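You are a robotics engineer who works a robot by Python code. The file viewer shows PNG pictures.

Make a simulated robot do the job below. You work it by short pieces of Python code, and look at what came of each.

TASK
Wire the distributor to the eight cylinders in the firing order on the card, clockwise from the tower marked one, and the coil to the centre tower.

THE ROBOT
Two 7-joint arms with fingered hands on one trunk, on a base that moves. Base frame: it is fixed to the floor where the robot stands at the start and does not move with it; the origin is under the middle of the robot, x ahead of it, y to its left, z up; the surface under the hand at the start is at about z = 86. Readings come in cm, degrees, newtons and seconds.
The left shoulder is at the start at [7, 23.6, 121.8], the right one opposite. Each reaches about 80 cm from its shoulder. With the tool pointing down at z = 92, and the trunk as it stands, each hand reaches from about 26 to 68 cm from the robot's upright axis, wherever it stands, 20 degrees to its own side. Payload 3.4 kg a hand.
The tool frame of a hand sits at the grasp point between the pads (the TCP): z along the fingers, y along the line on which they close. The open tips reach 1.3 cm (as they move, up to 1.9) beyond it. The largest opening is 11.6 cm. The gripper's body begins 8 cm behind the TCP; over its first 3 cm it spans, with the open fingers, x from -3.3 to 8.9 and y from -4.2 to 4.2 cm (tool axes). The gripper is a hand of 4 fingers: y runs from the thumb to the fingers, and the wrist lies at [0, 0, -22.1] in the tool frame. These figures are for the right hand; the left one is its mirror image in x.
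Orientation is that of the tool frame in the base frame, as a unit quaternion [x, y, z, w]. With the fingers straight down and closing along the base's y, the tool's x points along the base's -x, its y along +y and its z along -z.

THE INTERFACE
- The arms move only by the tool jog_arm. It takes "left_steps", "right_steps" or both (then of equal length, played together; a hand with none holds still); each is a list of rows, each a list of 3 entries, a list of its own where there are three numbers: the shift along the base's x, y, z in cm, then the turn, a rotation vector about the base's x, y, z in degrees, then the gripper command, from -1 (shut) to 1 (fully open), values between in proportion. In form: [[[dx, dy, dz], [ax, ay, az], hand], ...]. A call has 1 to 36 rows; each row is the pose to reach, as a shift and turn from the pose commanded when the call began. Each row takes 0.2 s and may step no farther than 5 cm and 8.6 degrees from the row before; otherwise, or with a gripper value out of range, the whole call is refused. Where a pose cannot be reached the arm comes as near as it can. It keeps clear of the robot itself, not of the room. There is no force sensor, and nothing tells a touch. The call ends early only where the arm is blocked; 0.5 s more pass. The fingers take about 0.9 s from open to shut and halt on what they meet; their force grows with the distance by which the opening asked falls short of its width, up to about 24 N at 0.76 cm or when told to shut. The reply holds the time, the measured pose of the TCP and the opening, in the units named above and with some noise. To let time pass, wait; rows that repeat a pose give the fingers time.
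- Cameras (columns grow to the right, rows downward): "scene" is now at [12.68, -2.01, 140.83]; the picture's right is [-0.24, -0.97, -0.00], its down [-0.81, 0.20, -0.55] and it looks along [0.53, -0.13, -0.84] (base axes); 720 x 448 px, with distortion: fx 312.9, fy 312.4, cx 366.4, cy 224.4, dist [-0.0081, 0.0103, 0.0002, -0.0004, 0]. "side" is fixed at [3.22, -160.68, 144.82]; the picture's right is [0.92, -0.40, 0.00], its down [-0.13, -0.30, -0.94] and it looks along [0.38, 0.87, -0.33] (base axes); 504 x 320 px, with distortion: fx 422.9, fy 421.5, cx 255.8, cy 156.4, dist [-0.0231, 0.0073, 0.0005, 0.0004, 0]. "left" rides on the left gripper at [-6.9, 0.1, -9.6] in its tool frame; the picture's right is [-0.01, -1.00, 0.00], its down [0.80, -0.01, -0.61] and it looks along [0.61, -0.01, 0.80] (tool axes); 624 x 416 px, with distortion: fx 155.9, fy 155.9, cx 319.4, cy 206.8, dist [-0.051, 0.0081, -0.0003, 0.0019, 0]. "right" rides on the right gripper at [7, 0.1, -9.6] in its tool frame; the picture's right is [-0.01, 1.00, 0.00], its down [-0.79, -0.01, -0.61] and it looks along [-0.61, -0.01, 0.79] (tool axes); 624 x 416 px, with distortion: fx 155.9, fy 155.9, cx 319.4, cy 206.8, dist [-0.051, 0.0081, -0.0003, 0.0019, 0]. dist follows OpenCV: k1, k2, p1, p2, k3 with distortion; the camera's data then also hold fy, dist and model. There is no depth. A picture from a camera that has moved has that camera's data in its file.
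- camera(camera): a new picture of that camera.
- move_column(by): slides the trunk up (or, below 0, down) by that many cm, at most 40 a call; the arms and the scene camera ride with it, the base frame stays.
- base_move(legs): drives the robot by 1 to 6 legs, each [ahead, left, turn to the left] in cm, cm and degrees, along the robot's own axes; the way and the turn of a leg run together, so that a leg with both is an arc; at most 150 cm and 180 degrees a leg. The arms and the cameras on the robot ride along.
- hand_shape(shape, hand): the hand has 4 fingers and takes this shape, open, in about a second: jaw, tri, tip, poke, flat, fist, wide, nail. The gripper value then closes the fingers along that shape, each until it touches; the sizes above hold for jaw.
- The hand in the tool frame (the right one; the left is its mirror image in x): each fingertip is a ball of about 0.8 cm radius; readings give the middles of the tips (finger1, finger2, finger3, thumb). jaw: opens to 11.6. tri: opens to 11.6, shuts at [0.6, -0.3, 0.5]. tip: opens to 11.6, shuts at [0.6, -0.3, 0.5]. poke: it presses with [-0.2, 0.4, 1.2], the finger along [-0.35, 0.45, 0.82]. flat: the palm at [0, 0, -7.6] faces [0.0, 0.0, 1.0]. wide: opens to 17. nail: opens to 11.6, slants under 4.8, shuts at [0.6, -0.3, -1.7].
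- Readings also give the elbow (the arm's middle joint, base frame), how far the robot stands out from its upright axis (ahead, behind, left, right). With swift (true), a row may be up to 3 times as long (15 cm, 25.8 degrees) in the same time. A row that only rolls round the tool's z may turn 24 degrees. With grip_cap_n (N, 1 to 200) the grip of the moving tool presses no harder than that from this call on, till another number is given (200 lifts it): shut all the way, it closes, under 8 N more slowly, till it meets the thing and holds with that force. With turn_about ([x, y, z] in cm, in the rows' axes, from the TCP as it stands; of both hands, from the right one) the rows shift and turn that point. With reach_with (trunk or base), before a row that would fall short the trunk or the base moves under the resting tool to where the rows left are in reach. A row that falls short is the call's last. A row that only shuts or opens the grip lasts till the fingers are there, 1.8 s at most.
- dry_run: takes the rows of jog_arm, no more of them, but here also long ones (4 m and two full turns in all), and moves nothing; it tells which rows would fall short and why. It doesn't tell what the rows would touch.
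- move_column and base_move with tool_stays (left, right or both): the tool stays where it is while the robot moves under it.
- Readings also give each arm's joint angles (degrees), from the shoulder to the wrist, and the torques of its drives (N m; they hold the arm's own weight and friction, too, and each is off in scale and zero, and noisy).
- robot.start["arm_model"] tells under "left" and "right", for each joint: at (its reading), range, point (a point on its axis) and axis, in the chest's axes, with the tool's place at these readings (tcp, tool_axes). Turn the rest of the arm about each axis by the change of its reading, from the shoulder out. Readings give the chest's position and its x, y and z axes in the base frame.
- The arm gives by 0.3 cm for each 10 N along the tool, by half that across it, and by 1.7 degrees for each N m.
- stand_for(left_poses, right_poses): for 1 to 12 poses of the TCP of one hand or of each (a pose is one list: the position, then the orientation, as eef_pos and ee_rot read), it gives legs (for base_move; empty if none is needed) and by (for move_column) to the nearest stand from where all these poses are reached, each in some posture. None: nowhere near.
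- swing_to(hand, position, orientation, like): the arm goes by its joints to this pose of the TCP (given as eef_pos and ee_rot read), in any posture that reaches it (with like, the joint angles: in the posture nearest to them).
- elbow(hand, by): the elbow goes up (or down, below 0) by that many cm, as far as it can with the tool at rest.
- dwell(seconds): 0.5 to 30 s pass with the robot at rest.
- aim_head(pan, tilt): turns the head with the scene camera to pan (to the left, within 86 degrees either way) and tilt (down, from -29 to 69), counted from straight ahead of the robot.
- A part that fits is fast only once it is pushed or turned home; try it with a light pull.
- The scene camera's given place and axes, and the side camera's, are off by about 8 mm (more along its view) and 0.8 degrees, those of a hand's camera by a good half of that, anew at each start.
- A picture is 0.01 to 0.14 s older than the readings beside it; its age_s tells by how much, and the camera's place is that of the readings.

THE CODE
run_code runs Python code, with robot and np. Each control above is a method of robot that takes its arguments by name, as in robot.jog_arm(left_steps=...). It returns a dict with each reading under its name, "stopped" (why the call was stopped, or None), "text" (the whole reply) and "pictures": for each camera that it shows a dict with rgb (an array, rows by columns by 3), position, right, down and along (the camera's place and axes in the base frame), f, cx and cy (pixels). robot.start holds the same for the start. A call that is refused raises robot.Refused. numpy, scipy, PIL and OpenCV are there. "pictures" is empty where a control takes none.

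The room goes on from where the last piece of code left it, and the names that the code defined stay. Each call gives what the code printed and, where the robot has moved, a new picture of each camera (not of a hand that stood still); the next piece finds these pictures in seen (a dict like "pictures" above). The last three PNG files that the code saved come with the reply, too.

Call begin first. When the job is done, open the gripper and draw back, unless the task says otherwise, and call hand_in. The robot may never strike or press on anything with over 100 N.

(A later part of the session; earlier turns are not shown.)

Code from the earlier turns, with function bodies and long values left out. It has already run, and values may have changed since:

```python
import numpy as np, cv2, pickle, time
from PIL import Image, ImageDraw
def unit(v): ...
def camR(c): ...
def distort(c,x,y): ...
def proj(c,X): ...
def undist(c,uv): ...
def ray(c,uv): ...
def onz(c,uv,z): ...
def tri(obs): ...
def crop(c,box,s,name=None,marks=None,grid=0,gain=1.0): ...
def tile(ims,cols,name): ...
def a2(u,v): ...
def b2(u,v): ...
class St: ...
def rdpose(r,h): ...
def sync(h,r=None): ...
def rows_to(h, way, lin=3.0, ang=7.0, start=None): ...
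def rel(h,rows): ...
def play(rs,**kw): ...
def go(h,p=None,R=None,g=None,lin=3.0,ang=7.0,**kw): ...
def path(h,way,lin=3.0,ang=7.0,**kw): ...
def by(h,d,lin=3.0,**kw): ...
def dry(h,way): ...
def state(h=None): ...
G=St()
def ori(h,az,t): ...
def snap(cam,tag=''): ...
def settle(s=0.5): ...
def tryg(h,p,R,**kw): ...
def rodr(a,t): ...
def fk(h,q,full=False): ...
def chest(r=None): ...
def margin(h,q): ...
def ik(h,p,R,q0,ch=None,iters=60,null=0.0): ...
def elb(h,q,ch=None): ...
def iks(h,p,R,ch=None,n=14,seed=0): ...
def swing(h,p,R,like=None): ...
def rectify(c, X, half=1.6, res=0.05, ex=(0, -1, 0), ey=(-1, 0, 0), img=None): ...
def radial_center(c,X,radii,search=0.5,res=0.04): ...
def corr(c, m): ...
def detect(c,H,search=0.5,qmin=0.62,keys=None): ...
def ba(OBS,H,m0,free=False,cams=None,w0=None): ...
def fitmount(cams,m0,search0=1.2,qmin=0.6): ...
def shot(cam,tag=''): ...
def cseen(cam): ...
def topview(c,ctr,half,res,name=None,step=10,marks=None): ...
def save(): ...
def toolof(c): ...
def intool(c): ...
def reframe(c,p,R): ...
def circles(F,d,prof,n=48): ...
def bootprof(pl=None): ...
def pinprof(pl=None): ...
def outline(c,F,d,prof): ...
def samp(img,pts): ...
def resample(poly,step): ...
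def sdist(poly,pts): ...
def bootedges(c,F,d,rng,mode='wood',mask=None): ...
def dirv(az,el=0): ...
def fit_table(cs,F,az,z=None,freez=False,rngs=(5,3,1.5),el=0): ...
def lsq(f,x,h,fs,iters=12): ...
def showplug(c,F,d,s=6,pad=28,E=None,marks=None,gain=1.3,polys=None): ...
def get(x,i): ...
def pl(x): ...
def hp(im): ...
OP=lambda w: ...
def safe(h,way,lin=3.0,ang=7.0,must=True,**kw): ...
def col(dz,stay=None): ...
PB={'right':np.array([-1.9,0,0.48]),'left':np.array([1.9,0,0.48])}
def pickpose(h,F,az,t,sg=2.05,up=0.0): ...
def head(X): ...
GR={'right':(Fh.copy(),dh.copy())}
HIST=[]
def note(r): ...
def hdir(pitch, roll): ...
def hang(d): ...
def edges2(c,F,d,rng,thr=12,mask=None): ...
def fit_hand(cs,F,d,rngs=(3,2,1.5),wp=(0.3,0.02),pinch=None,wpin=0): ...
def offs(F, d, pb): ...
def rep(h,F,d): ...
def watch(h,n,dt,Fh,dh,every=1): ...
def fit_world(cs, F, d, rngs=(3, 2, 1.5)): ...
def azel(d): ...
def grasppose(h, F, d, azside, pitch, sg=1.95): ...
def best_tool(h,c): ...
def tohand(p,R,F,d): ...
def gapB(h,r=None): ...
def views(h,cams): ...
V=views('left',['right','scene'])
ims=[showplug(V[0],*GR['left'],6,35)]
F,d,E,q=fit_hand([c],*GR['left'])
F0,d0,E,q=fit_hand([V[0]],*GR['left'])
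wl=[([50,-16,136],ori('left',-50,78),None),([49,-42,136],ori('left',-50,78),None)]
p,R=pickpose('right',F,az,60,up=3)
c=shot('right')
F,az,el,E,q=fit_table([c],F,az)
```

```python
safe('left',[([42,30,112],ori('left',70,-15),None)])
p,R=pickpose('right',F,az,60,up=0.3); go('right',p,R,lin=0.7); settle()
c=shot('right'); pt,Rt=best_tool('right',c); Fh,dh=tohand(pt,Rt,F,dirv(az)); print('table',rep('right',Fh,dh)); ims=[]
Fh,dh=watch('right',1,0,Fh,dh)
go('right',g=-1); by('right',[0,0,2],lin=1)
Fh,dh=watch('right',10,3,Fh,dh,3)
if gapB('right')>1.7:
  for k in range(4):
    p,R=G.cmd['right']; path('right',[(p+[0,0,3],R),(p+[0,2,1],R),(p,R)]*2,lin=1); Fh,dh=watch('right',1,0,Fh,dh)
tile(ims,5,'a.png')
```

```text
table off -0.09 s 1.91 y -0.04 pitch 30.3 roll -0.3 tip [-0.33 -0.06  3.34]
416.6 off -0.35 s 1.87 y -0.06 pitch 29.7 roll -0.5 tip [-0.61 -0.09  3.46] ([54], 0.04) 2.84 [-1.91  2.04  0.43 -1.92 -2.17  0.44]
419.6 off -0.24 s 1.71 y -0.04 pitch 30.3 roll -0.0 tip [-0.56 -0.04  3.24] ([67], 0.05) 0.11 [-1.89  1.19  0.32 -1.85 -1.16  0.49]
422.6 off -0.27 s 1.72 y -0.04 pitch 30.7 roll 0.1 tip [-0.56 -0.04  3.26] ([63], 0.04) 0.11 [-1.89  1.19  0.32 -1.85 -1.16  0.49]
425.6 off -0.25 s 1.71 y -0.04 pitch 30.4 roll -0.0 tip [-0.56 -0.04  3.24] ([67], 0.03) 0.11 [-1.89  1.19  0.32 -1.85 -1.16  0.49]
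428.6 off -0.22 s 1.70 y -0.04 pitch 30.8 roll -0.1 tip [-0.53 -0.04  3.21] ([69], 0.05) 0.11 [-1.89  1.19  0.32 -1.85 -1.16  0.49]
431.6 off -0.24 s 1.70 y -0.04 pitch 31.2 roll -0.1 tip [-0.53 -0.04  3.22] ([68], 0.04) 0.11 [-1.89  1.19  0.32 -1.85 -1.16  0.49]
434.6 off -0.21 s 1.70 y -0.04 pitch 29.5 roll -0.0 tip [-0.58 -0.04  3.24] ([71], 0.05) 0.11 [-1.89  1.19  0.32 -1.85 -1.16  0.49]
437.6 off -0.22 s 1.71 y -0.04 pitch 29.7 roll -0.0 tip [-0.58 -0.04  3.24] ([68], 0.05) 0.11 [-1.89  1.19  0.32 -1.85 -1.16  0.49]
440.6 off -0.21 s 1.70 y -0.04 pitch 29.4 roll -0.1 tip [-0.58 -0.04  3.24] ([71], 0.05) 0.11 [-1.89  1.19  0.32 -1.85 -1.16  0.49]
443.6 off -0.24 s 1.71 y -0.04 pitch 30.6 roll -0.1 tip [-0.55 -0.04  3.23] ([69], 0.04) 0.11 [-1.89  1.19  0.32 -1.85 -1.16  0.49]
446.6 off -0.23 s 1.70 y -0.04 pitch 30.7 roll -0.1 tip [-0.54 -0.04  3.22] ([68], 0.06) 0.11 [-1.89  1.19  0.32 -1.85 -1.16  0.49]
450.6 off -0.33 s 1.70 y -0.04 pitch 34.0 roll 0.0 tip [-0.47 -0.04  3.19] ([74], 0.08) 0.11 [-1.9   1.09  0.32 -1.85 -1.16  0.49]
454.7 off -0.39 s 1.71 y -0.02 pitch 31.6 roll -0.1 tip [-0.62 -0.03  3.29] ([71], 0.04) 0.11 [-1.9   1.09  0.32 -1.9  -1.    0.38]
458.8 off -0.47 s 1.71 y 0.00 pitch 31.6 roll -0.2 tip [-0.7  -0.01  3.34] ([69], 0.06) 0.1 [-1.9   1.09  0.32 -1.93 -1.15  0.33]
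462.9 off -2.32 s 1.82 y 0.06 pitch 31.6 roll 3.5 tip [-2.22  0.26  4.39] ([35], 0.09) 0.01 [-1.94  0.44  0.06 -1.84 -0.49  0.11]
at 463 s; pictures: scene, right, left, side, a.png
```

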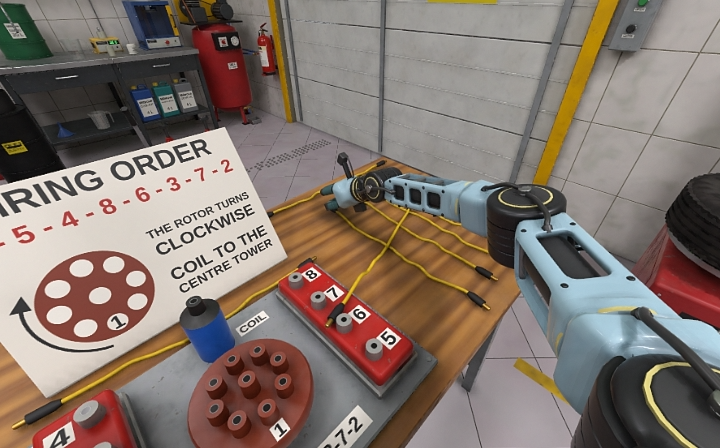

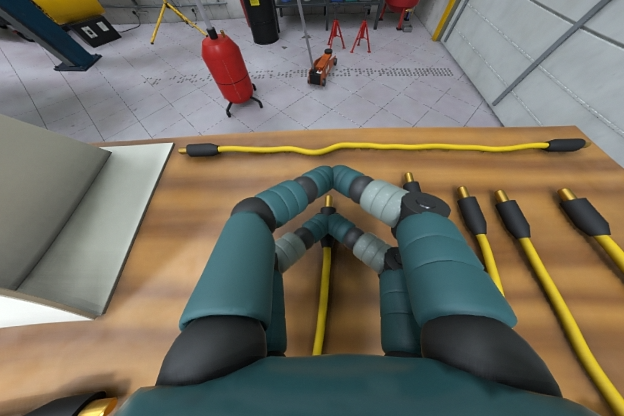

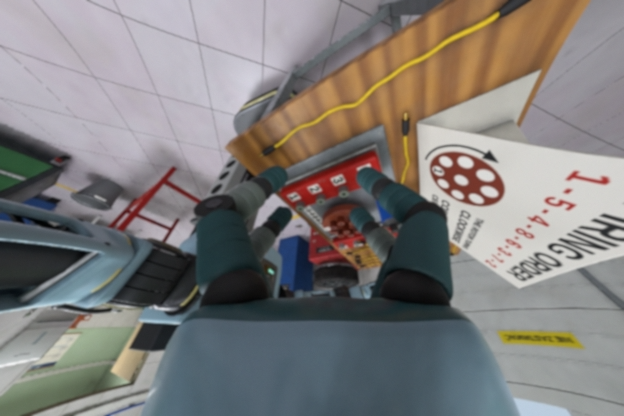

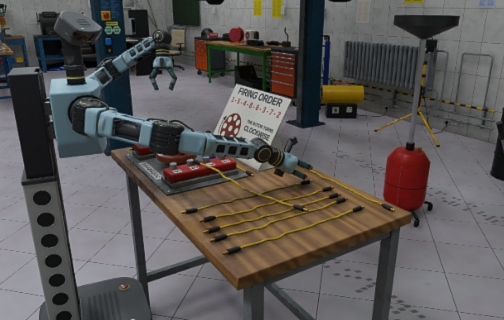

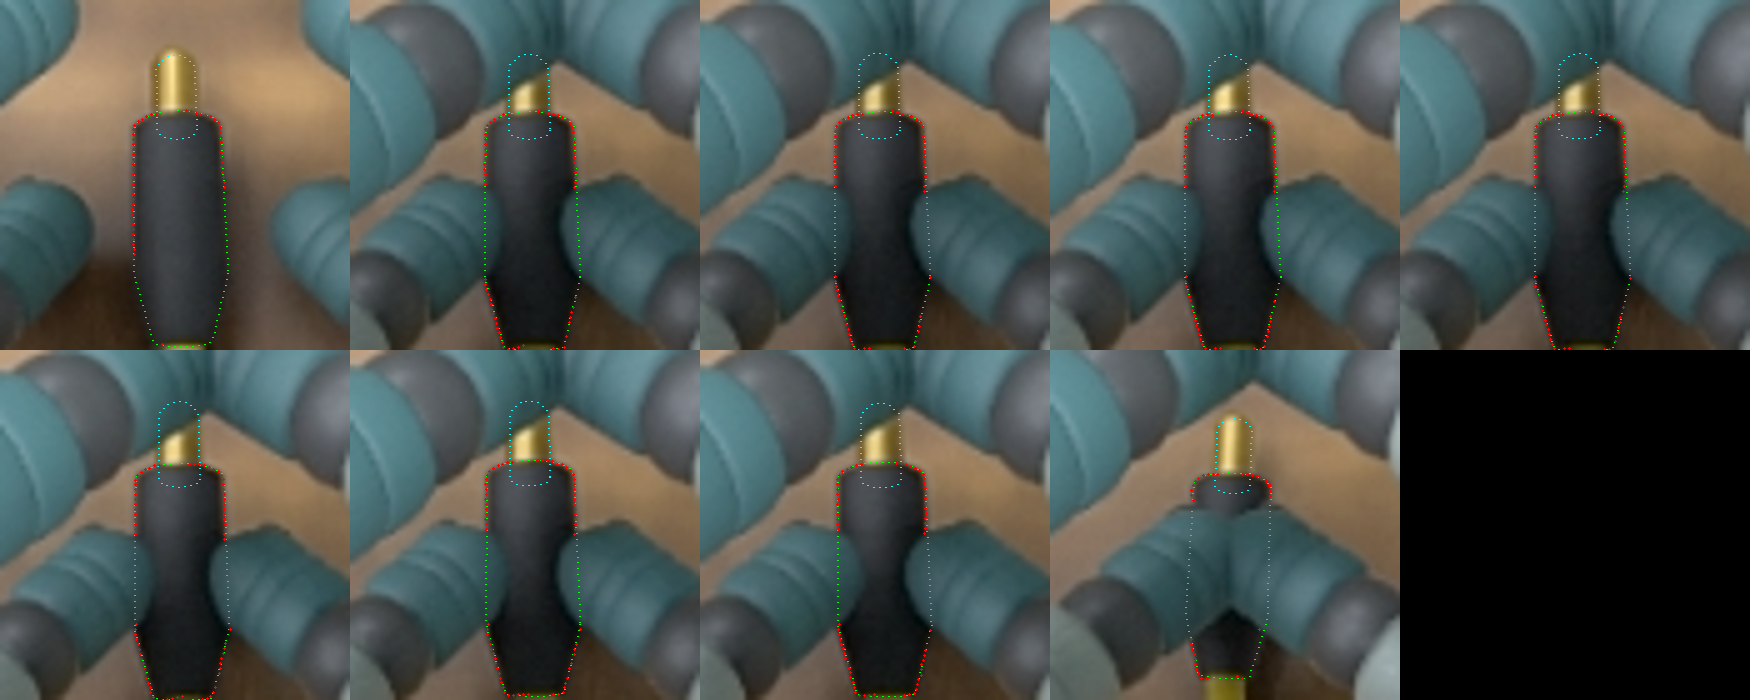

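```python
def regrip(up,t=60,sg=2.0,**kw):
    global F,az
    go('right',g=OP(2.8),grip_cap_n=200)
    p,R=pickpose('right',F,az,t,up=2,sg=sg); go('right',p,R,lin=1); settle()
    c=shot('right'); F,az,el,E,q=fit_table([c],F,az,rngs=(6,3,1.5))
    p,R=pickpose('right',F,az,t,up=up,sg=sg); go('right',p,R,lin=0.7); settle()
    c=shot('right'); pt,Rt=best_tool('right',c); Fh,dh=tohand(pt,Rt,F,dirv(az))
    go('right',g=-1,**kw); by('right',[0,0,1.5],lin=0.5); return Fh,dh
def w1(Fh,dh,tag='',h='right',n=3):
    cs=[intool(shot(h)) for i in range(n)]; Fh,dh,E,q=fit_hand(cs,Fh,dh,rngs=(2.5,1.5))
    print(tag,G.last['time_s'],rep(h,Fh,dh),gapB(h)); return Fh,dh
Fh,dh=regrip(0.3); Fh,dh=w1(Fh,dh,'start')
t0=time.time(); settle(8); print('wall dwell',time.time()-t0); Fh,dh=w1(Fh,dh,'dwell')
for k in range(2):
    t0=time.time(); p,R=G.cmd['left']; path('left',[(p+[0,0,1],R),(p,R)]*8,lin=0.5); print('wall',time.time()-t0); Fh,dh=w1(Fh,dh,'other arm')
for k in range(2):
    if gapB('right')<1.7: break
    p,R=G.cmd['right']; path('right',[(p+[0.3,0,0],R),(p,R)]*5,lin=0.1); Fh,dh=w1(Fh,dh,'gentle')
```

```text
start 470.6 off -0.26 s 1.70 y -0.04 pitch 31.1 roll -0.5 tip [-0.55 -0.06  3.23] 2.46
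wall dwell 7.120903491973877
dwell 478.6 off -0.27 s 1.70 y -0.04 pitch 31.6 roll -0.5 tip [-0.53 -0.06  3.22] 2.46
wall 4.642157316207886
other arm 485.4 off -0.28 s 1.71 y -0.04 pitch 31.5 roll -0.5 tip [-0.54 -0.06  3.23] 2.46
wall 5.401875019073486
other arm 492.3 off -0.30 s 1.71 y -0.04 pitch 32.1 roll -0.4 tip [-0.53 -0.06  3.23] 2.46
gentle 498.6 off -0.30 s 1.71 y -0.04 pitch 31.4 roll -0.4 tip [-0.56 -0.06  3.25] 2.46
gentle 505.4 off -0.30 s 1.71 y -0.04 pitch 31.4 roll -0.4 tip [-0.56 -0.06  3.25] 2.46
at 506 s; pictures: scene, right, side
```

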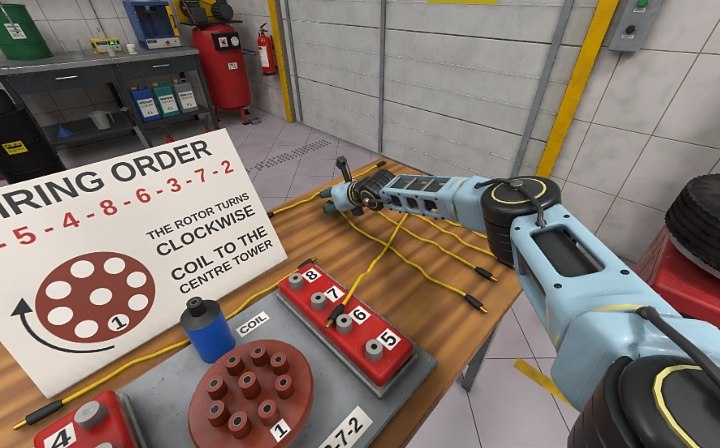

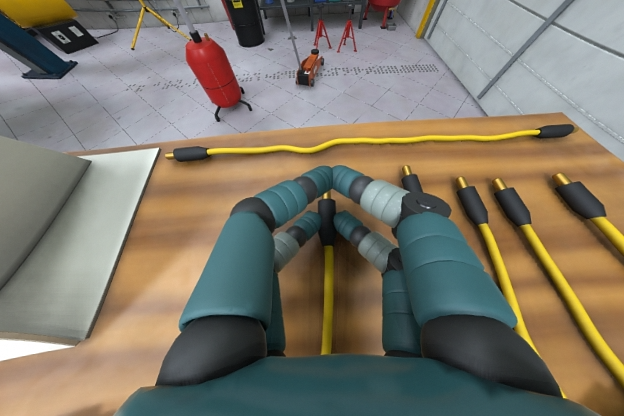

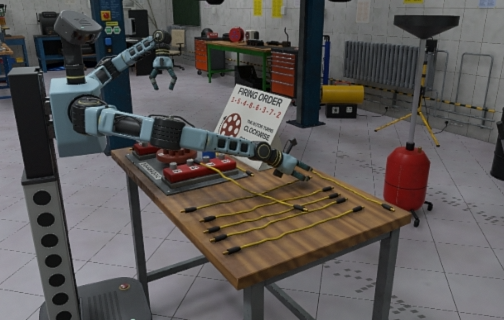

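```python
def trial(tag,dv,lin,n):
    global Fh,dh
    if gapB('right')<1.7 or offs(Fh,dh,PB['right'])[0]<-0.4:
        Fh,dh=regrip(0.22); Fh,dh=w1(Fh,dh,'  regrip')
    p,R=G.cmd['right']; path('right',[(p+np.array(dv,float),R),(p,R)]*n,lin=lin)
    if gapB('right')>1.7: Fh,dh=w1(Fh,dh,tag)
    else: print(tag,'dropped')
trial('z slow',[0,0,3],0.25,2)
trial('z fast',[0,0,3],1.0,2)
trial('y slow',[0,2,0],0.2,2)
trial('y fast',[0,2,0],1.0,2)
trial('x fast',[-1,0,0],1.0,4)
trial('z fast',[0,0,3],1.0,2)
```

```text
z slow 515.9 off -0.32 s 1.70 y -0.04 pitch 32.6 roll -0.3 tip [-0.52 -0.06  3.22] 2.46
z fast 518.7 off -0.29 s 1.70 y -0.04 pitch 30.8 roll -0.4 tip [-0.58 -0.06  3.25] 2.46
y slow 527.5 off -0.37 s 1.72 y -0.05 pitch 31.0 roll -0.0 tip [-0.64 -0.06  3.3 ] 2.32
y fast 529.7 off -0.57 s 1.71 y -0.06 pitch 32.5 roll 0.1 tip [-0.73 -0.06  3.37] 2.26
  regrip 536.0 off -0.27 s 1.77 y -0.09 pitch 32.0 roll -0.1 tip [-0.48 -0.09  3.27] 2.22
x fast 538.1 off -0.26 s 1.76 y -0.09 pitch 32.4 roll -0.2 tip [-0.46 -0.1   3.24] 2.22
z fast 541.1 off -0.27 s 1.76 y -0.09 pitch 32.7 roll -0.2 tip [-0.45 -0.1   3.24] 2.22
at 541 s; pictures: scene, side
```

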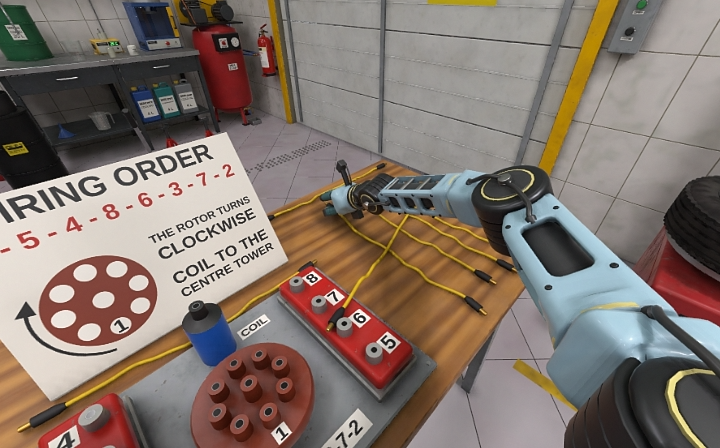

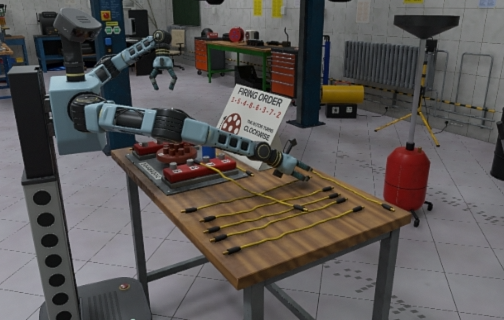

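```python
by('right',[0,0,-1.5],lin=0.5); go('right',g=OP(3)); by('right',[0,0,4],lin=1)
col(7)
safe('right',[([58,-42,108],ori('right',10,20),OP(4))])
safe('right',[([52,-50,102],ori('right',60,10),None)]); settle(); c1=shot('right')
safe('right',[([46,-26,104],ori('right',-20,10),None)]); settle(); c2=shot('right')
safe('right',[([45,-50,116],ori('right',0,10),None)]); head([52,-40,88]); settle(); cs=shot('scene')
topview(cs,np.array([55,-45,87]),(35,30),0.08,'a.png')
tile([Image.fromarray(c['rgb']) for c in (c1,c2)],2,'b.png')
```

```text
at 559 s; pictures: scene, right, left, side, a.png, b.png
```

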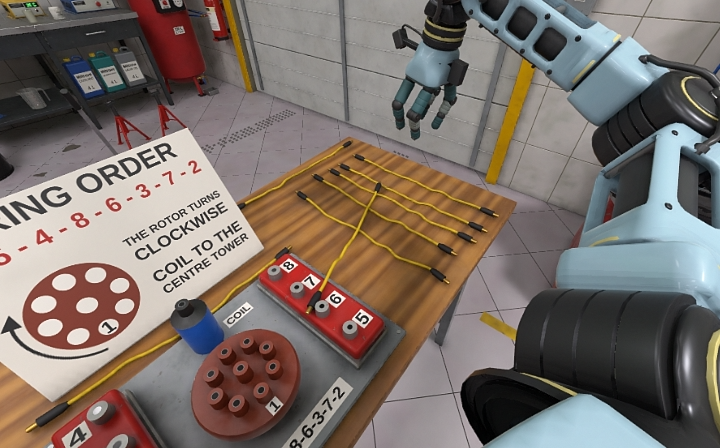

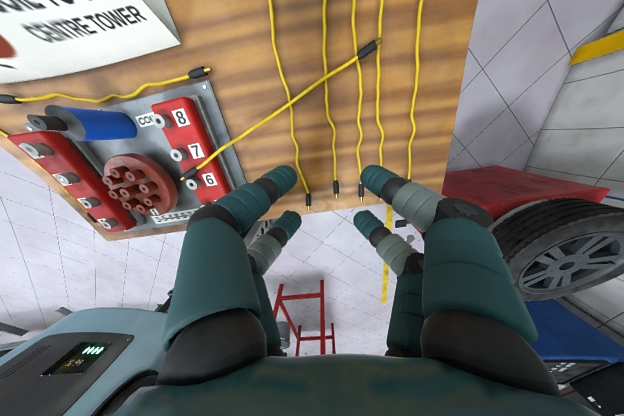

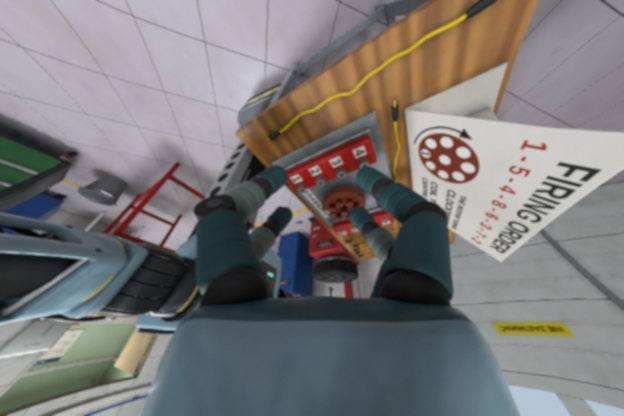

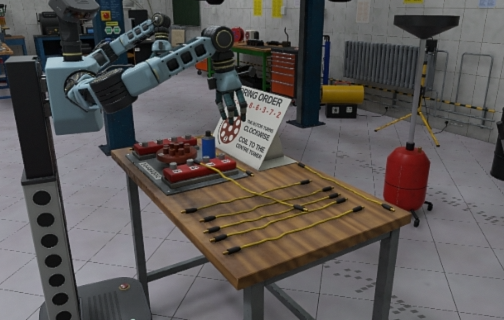

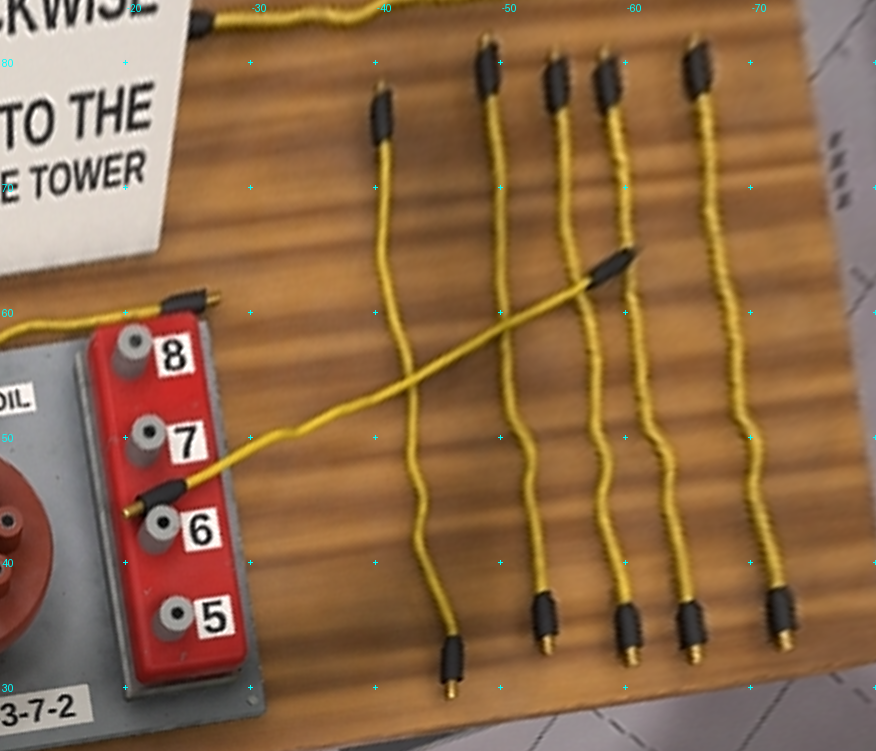

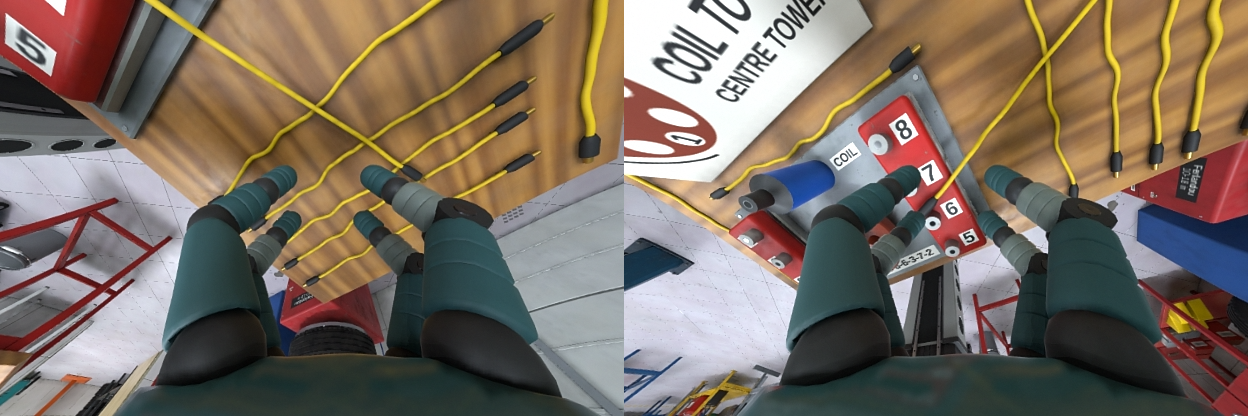

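```python
lib13=r'''
SG=2.1
def pick2(h,F,az,up=0.0,sg=None,z=86.8):
    R=ori(h,az+180,0); g=np.asarray(F,float)-(sg or SG)*dirv(az); g[2]=z+up
    return g-R.apply(PB[h]),R
def offs(F,d,pb):
    dd=unit([d[0],0,d[2]]); sgn=-np.sign(pb[0])
    if abs(dd[0])>0.8: n=np.cross([0,1,0],dd); n=n*np.sign(n[2])
    else: n=np.array([dd[2],0,-dd[0]])*sgn
    v=F-pb; s=v@dd/(d@dd)
    return float(v@n),float(s),float((F-s*d)[1])
def tips(h,r=None): return np.array((r or G.last)[h+'_fingertips'])
def gaps(h,r=None):
    t=tips(h,r); return (round(float(t[1,1]-t[2,1]),2),round(float(t[0,1]-t[3,1]),2))
def w1(h,tag='',n=2):
    cs=[intool(shot(h)) for i in range(n)]; F,d,E,q=fit_hand(cs,*GR[h],rngs=(3,1.5)); GR[h]=(F,d)
    print(tag,G.last['time_s'],rep(h,F,d),gaps(h),q[1]); return showplug(cs[0],F,d,5,40,E=E[0])
'''
open('lib13.py','w').write(lib13); exec(lib13)
F,az,el,E,q=fit_table([cs,cseen('right')],[30.5,-46],180,rngs=(3,2,1.5)); print(F,az,q)
p,R=pick2('right',F,az,up=4); safe('right',[(p+[0,0,6],R,OP(3.2)),(p,R,None)],lin=2); settle()
c=shot('right'); F,az,el,E,q=fit_table([c],F,az); print(F,az,q)
p,R=pick2('right',F,az); go('right',p,R,lin=0.7); settle(); state('right'); print(tips('right').ravel())
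c=shot('right'); pt,Rt=best_tool('right',c); GR['right']=tohand(pt,Rt,F,dirv(az)); print('table',rep('right',*GR['right']))
ims=[w1('right','open')]
go('right',g=-1); ims.append(w1('right','shut')); print(tips('right').ravel()); by('right',[0,0,2],lin=0.7); ims.append(w1('right','lifted')); print(tips('right').ravel())
for k in range(4):
    p,R=G.cmd['right']; path('right',[(p+[0,2,1],R),(p+[0,-2,0],R),(p+[0,0,3],R),(p,R)]*2,lin=1); im=w1('right','shake')
ims.append(im); tile(ims,4,'a.png'); print(tips('right').ravel())
```

```text
[ 30.61 -46.14  86.85] 177.7860088097887 (77, 0.19)
[ 30.56 -46.2   86.85] 178.22512467968735 (80, 0.06)
right p [ 34.76 -46.32  87.3 ] dcmd [0.2  0.01 0.02] dang [ 0.11 -0.12 -0.17] open 3.28 jaw J [110.1, 98.6, -129.5, 111.0, -100.1, 72.8, -73.2] elb [5.81, -50.85, 118.92]
t 565.5 base [0.12, -0.13, 0.2] chest [0.27, -0.01, 121.35]
[ 1.95  2.32  0.32 -1.9   2.43  0.34 -1.94 -2.42  0.44  1.9  -2.42  0.39]
table off -0.06 s 2.28 y 0.06 pitch -90.0 roll 0.0 tip [-5.53  0.06  0.42]
open 565.5 off 0.09 s 2.23 y -0.03 pitch -92.2 roll -0.1 tip [-5.48 -0.04  0.43] (4.85, 4.74) 0.05
shut 566.3 off 0.25 s 2.30 y 0.07 pitch -94.4 roll -0.9 tip [-5.55  0.01  0.44] (3.21, 3.22) 0.27
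[ 1.88  1.66  0.39 -1.91  1.61  0.5  -1.92 -1.6   0.38  1.89 -1.56  0.53]
lifted 568.0 off -0.75 s 1.33 y -0.14 pitch -90.2 roll -3.3 tip [-4.57 -0.29 -0.28] (1.19, 1.76) 0.26
[ 1.96  1.12  0.61 -1.89  0.68  0.12 -1.92 -0.51  0.15  1.9  -0.64  0.62]
shake 575.2 off -0.16 s 1.60 y -0.21 pitch -88.5 roll -7.0 tip [-4.83 -0.57  0.4 ] (1.15, 1.91) 0.22
shake 581.9 off 0.01 s 1.71 y -0.22 pitch -91.3 roll -7.7 tip [-4.94 -0.63  0.42] (1.15, 1.91) 0.2
shake 588.5 off 0.80 s 1.82 y -0.18 pitch -113.9 roll -12.0 tip [-5.05 -0.84 -0.04] (1.18, 1.91) 0.21
shake 595.2 off 0.57 s 1.66 y -0.23 pitch -126.7 roll -13.3 tip [-4.59 -0.93 -0.81] (1.18, 1.91) 0.19
[ 1.89  1.22  0.64 -1.87  0.67  0.23 -1.92 -0.51  0.15  1.91 -0.69  0.74]
at 595 s; pictures: scene, right, side, a.png
```

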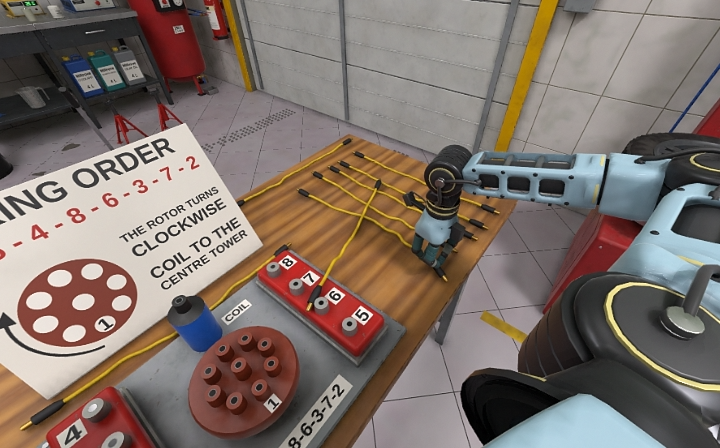

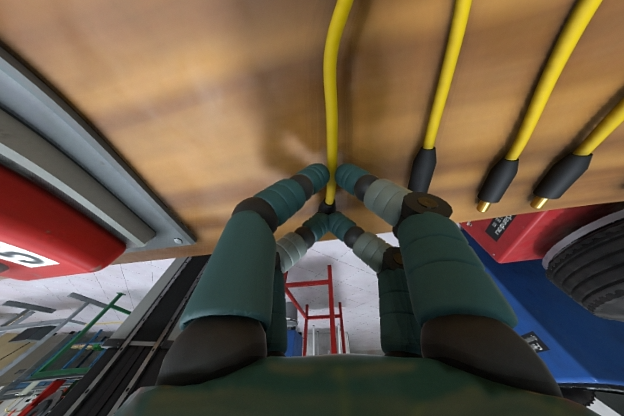

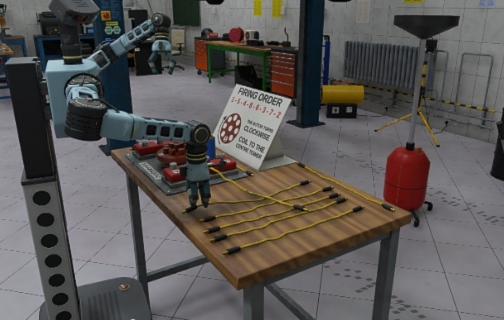

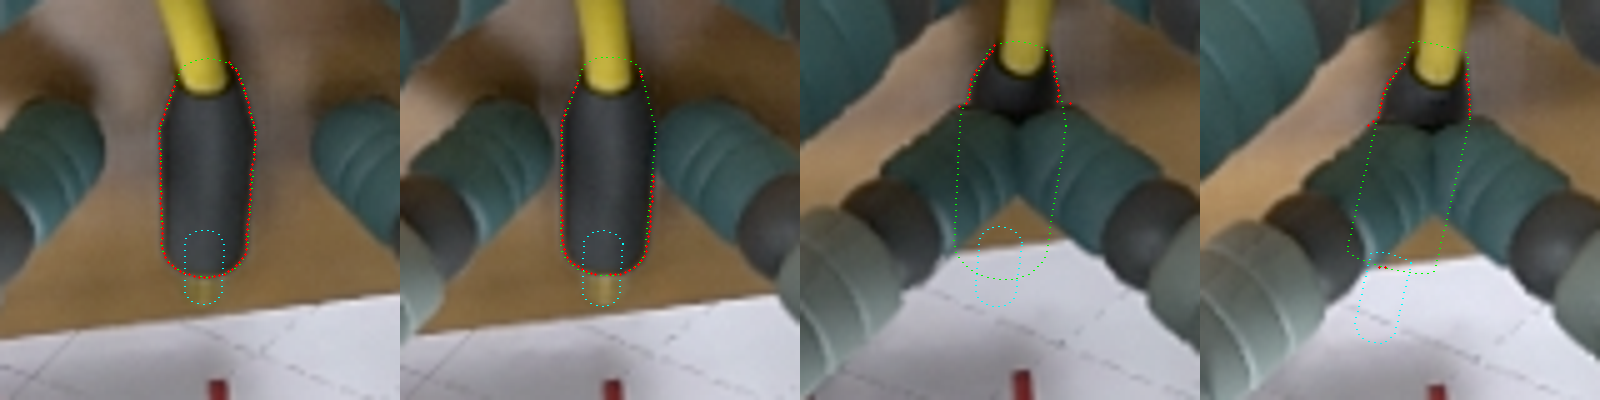

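```python
by('right',[0,0,-1.2],lin=0.5); go('right',g=OP(3.2)); by('right',[0,0,3.2],lin=1); settle()
c=shot('right'); F,az,el,E,q=fit_table([c],F,az,rngs=(8,4,2,1.5)); print(F,az,q); ims=[showplug(c,F,dirv(az),5,40,E=E[0])]
p,R=pick2('right',F,az,z=86.95); go('right',p,R,lin=0.7); settle(); state('right'); print(tips('right').ravel())
c=shot('right'); pt,Rt=best_tool('right',c); GR['right']=tohand(pt,Rt,F,dirv(az)); print('table',rep('right',*GR['right']))
ims.append(w1('right','open'))
go('right',g=-1); print(G.last['time_s'],tips('right').ravel())
for i in range(2): settle(); print(G.last['time_s'],tips('right').ravel())
ims.append(w1('right','shut')); tile(ims,4,'a.png')
```

```text
[ 30.81 -46.29  86.85] 182.38169144310703 (78, 0.06)
right p [ 34.99 -46.02  87.44] dcmd [0.19 0.1  0.01] dang [0.22 0.35 0.02] open 3.25 jaw J [87.5, 96.9, -107.0, 111.5, -96.9, 71.9, -76.8] elb [6.41, -50.97, 119.63]
t 601.4 base [0.12, -0.13, 0.2] chest [0.25, -0.05, 120.32]
[ 1.78  2.38  0.38 -1.92  2.42  0.5  -1.96 -2.4   0.43  1.89 -2.36  0.56]
table off 0.10 s 2.26 y 0.01 pitch -89.7 roll -0.0 tip [-5.51  0.01  0.6 ]
open 601.4 off 0.14 s 2.36 y 0.03 pitch -91.9 roll -0.2 tip [-5.61  0.01  0.49] (4.82, 4.74) 0.06
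603.5 [ 1.86  1.13  0.59 -1.9   1.    0.39 -1.85 -1.28  0.36  1.78 -0.48  0.65]
604.0 [ 1.86  1.13  0.59 -1.9   1.    0.39 -1.85 -1.28  0.36  1.78 -0.48  0.65]
604.6 [ 1.86  1.13  0.59 -1.9   1.    0.39 -1.9  -1.38  0.42  1.78 -0.48  0.65]
shut 604.6 off 0.26 s 2.41 y -0.13 pitch -90.4 roll -5.2 tip [-5.65 -0.47  0.72] (2.38, 1.61) 0.07
at 605 s; pictures: scene, right, side, a.png
```

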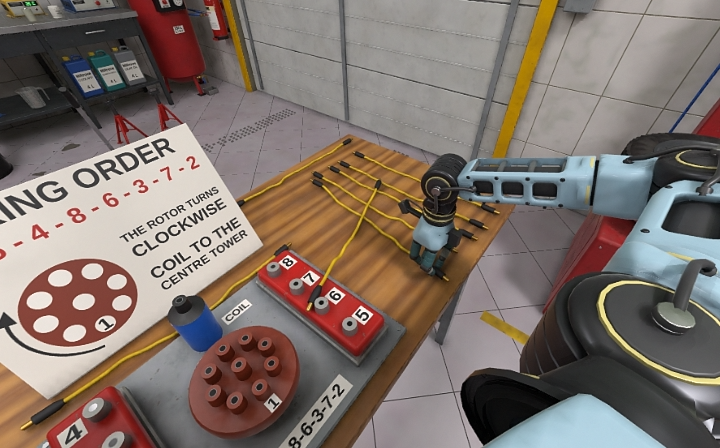

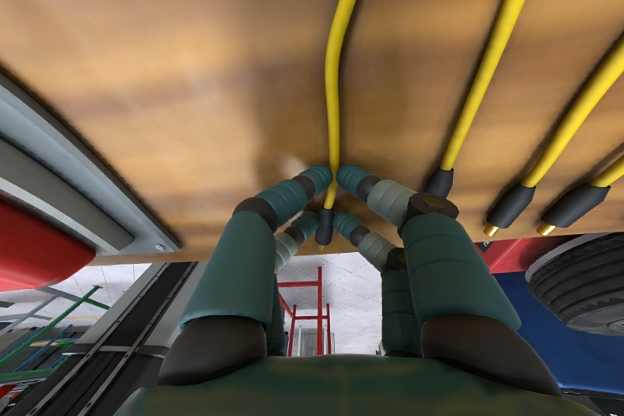

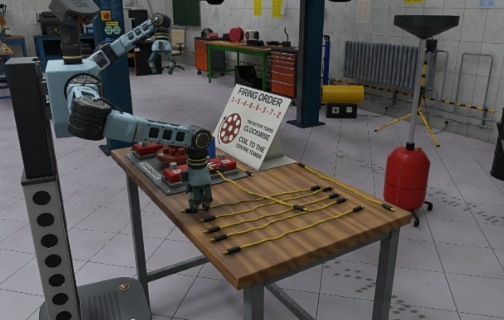

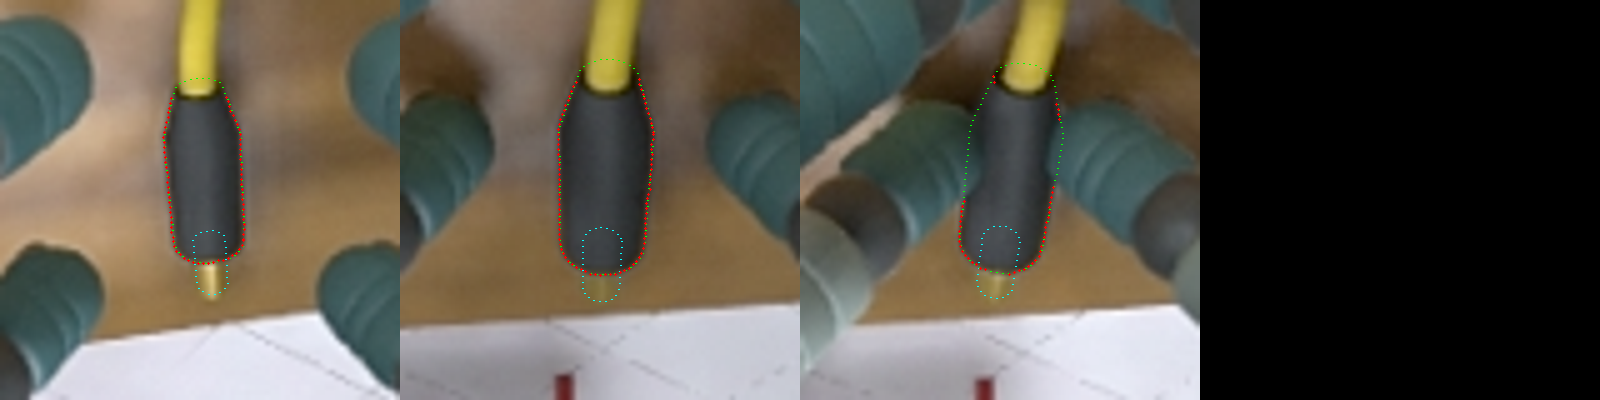

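```python
by('right',[0,0,2],lin=0.7); settle(); ims=[w1('right','lifted')]; print(tips('right').ravel())
for k in range(4):
    p,R=G.cmd['right']; path('right',[(p+[0,2,1],R),(p+[0,-2,0],R),(p+[0,0,3],R),(p,R)]*2,lin=1); im=w1('right','shake'); print(tips('right').ravel())
    if k%2: ims.append(im)
tile(ims,4,'a.png')
```

```text
lifted 606.3 off 0.25 s 2.35 y -0.14 pitch -89.5 roll -5.4 tip [-5.58 -0.49  0.76] (2.54, 1.61) 0.08
[ 1.86  1.13  0.59 -1.95  1.16  0.48 -1.9  -1.38  0.42  1.78 -0.48  0.65]
shake 612.9 off 0.31 s 2.38 y -0.13 pitch -88.8 roll -6.3 tip [-5.6  -0.54  0.87] (2.45, 1.81) 0.08
[ 1.88  1.33  0.6  -1.95  1.16  0.48 -1.89 -1.29  0.44  1.78 -0.48  0.65]
shake 619.5 off 0.31 s 2.36 y -0.13 pitch -87.5 roll -7.1 tip [-5.56 -0.59  0.95] (2.43, 1.81) 0.09
[ 1.88  1.33  0.6  -1.91  1.14  0.42 -1.89 -1.29  0.44  1.78 -0.48  0.65]
shake 626.2 off 0.39 s 2.40 y -0.12 pitch -87.1 roll -8.0 tip [-5.59 -0.65  1.05] (2.43, 1.81) 0.09
[ 1.88  1.33  0.6  -1.91  1.14  0.42 -1.89 -1.29  0.44  1.78 -0.48  0.65]
shake 632.7 off 0.52 s 2.48 y -0.11 pitch -87.6 roll -8.8 tip [-5.66 -0.69  1.16] (2.43, 1.81) 0.1
[ 1.88  1.33  0.6  -1.91  1.14  0.42 -1.89 -1.29  0.44  1.78 -0.48  0.65]
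at 633 s; pictures: scene, right, side, a.png
```

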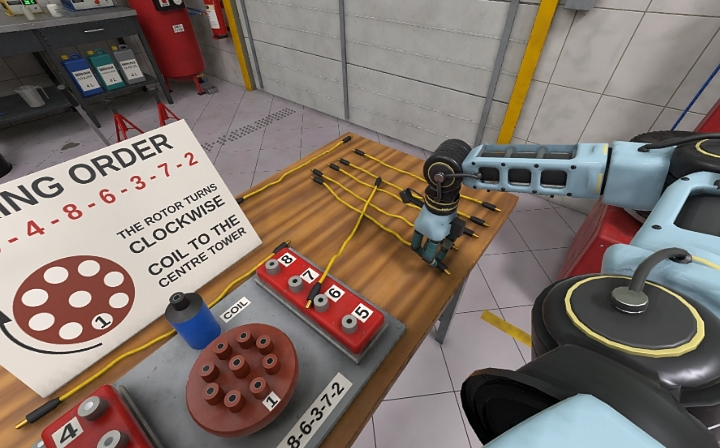

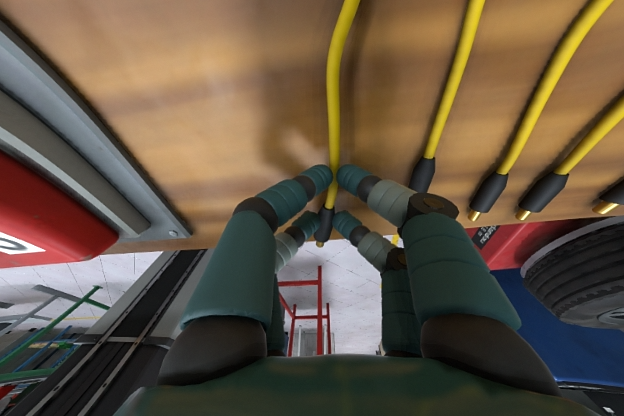

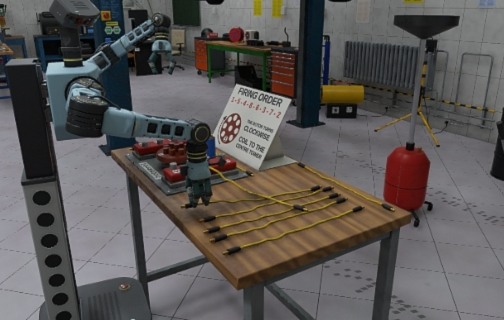

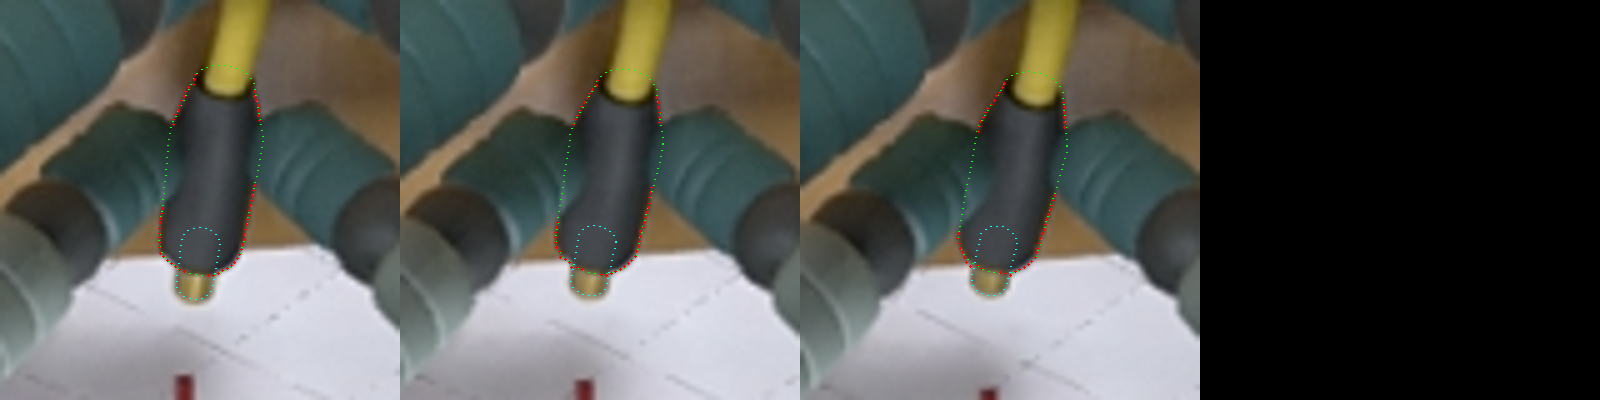

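```python
by('right',[0,0,-1.6],lin=0.5); go('right',g=OP(3.5)); by('right',[0,0,6],lin=1.5)
safe('right',[([36,-50,108],ori('right',0,-15),OP(11))]); settle(); c1=shot('right')
safe('left',[([38,34,112],ori('left',0,-15),OP(11))]); settle(); c2=shot('left')
note(robot.aim_head(pan=-85,tilt=45)); settle(); c3=shot('scene')
note(robot.aim_head(pan=85,tilt=45)); settle(); c4=shot('scene')
tile([topview(c,np.array([0,-20,0.]),(170,150),0.45,step=50) for c in (c1,c2,c3,c4)],2,'a.png')
note(robot.aim_head(pan=-20,tilt=50))
```

```text
at 651 s; pictures: scene, right, left, side, a.png
```

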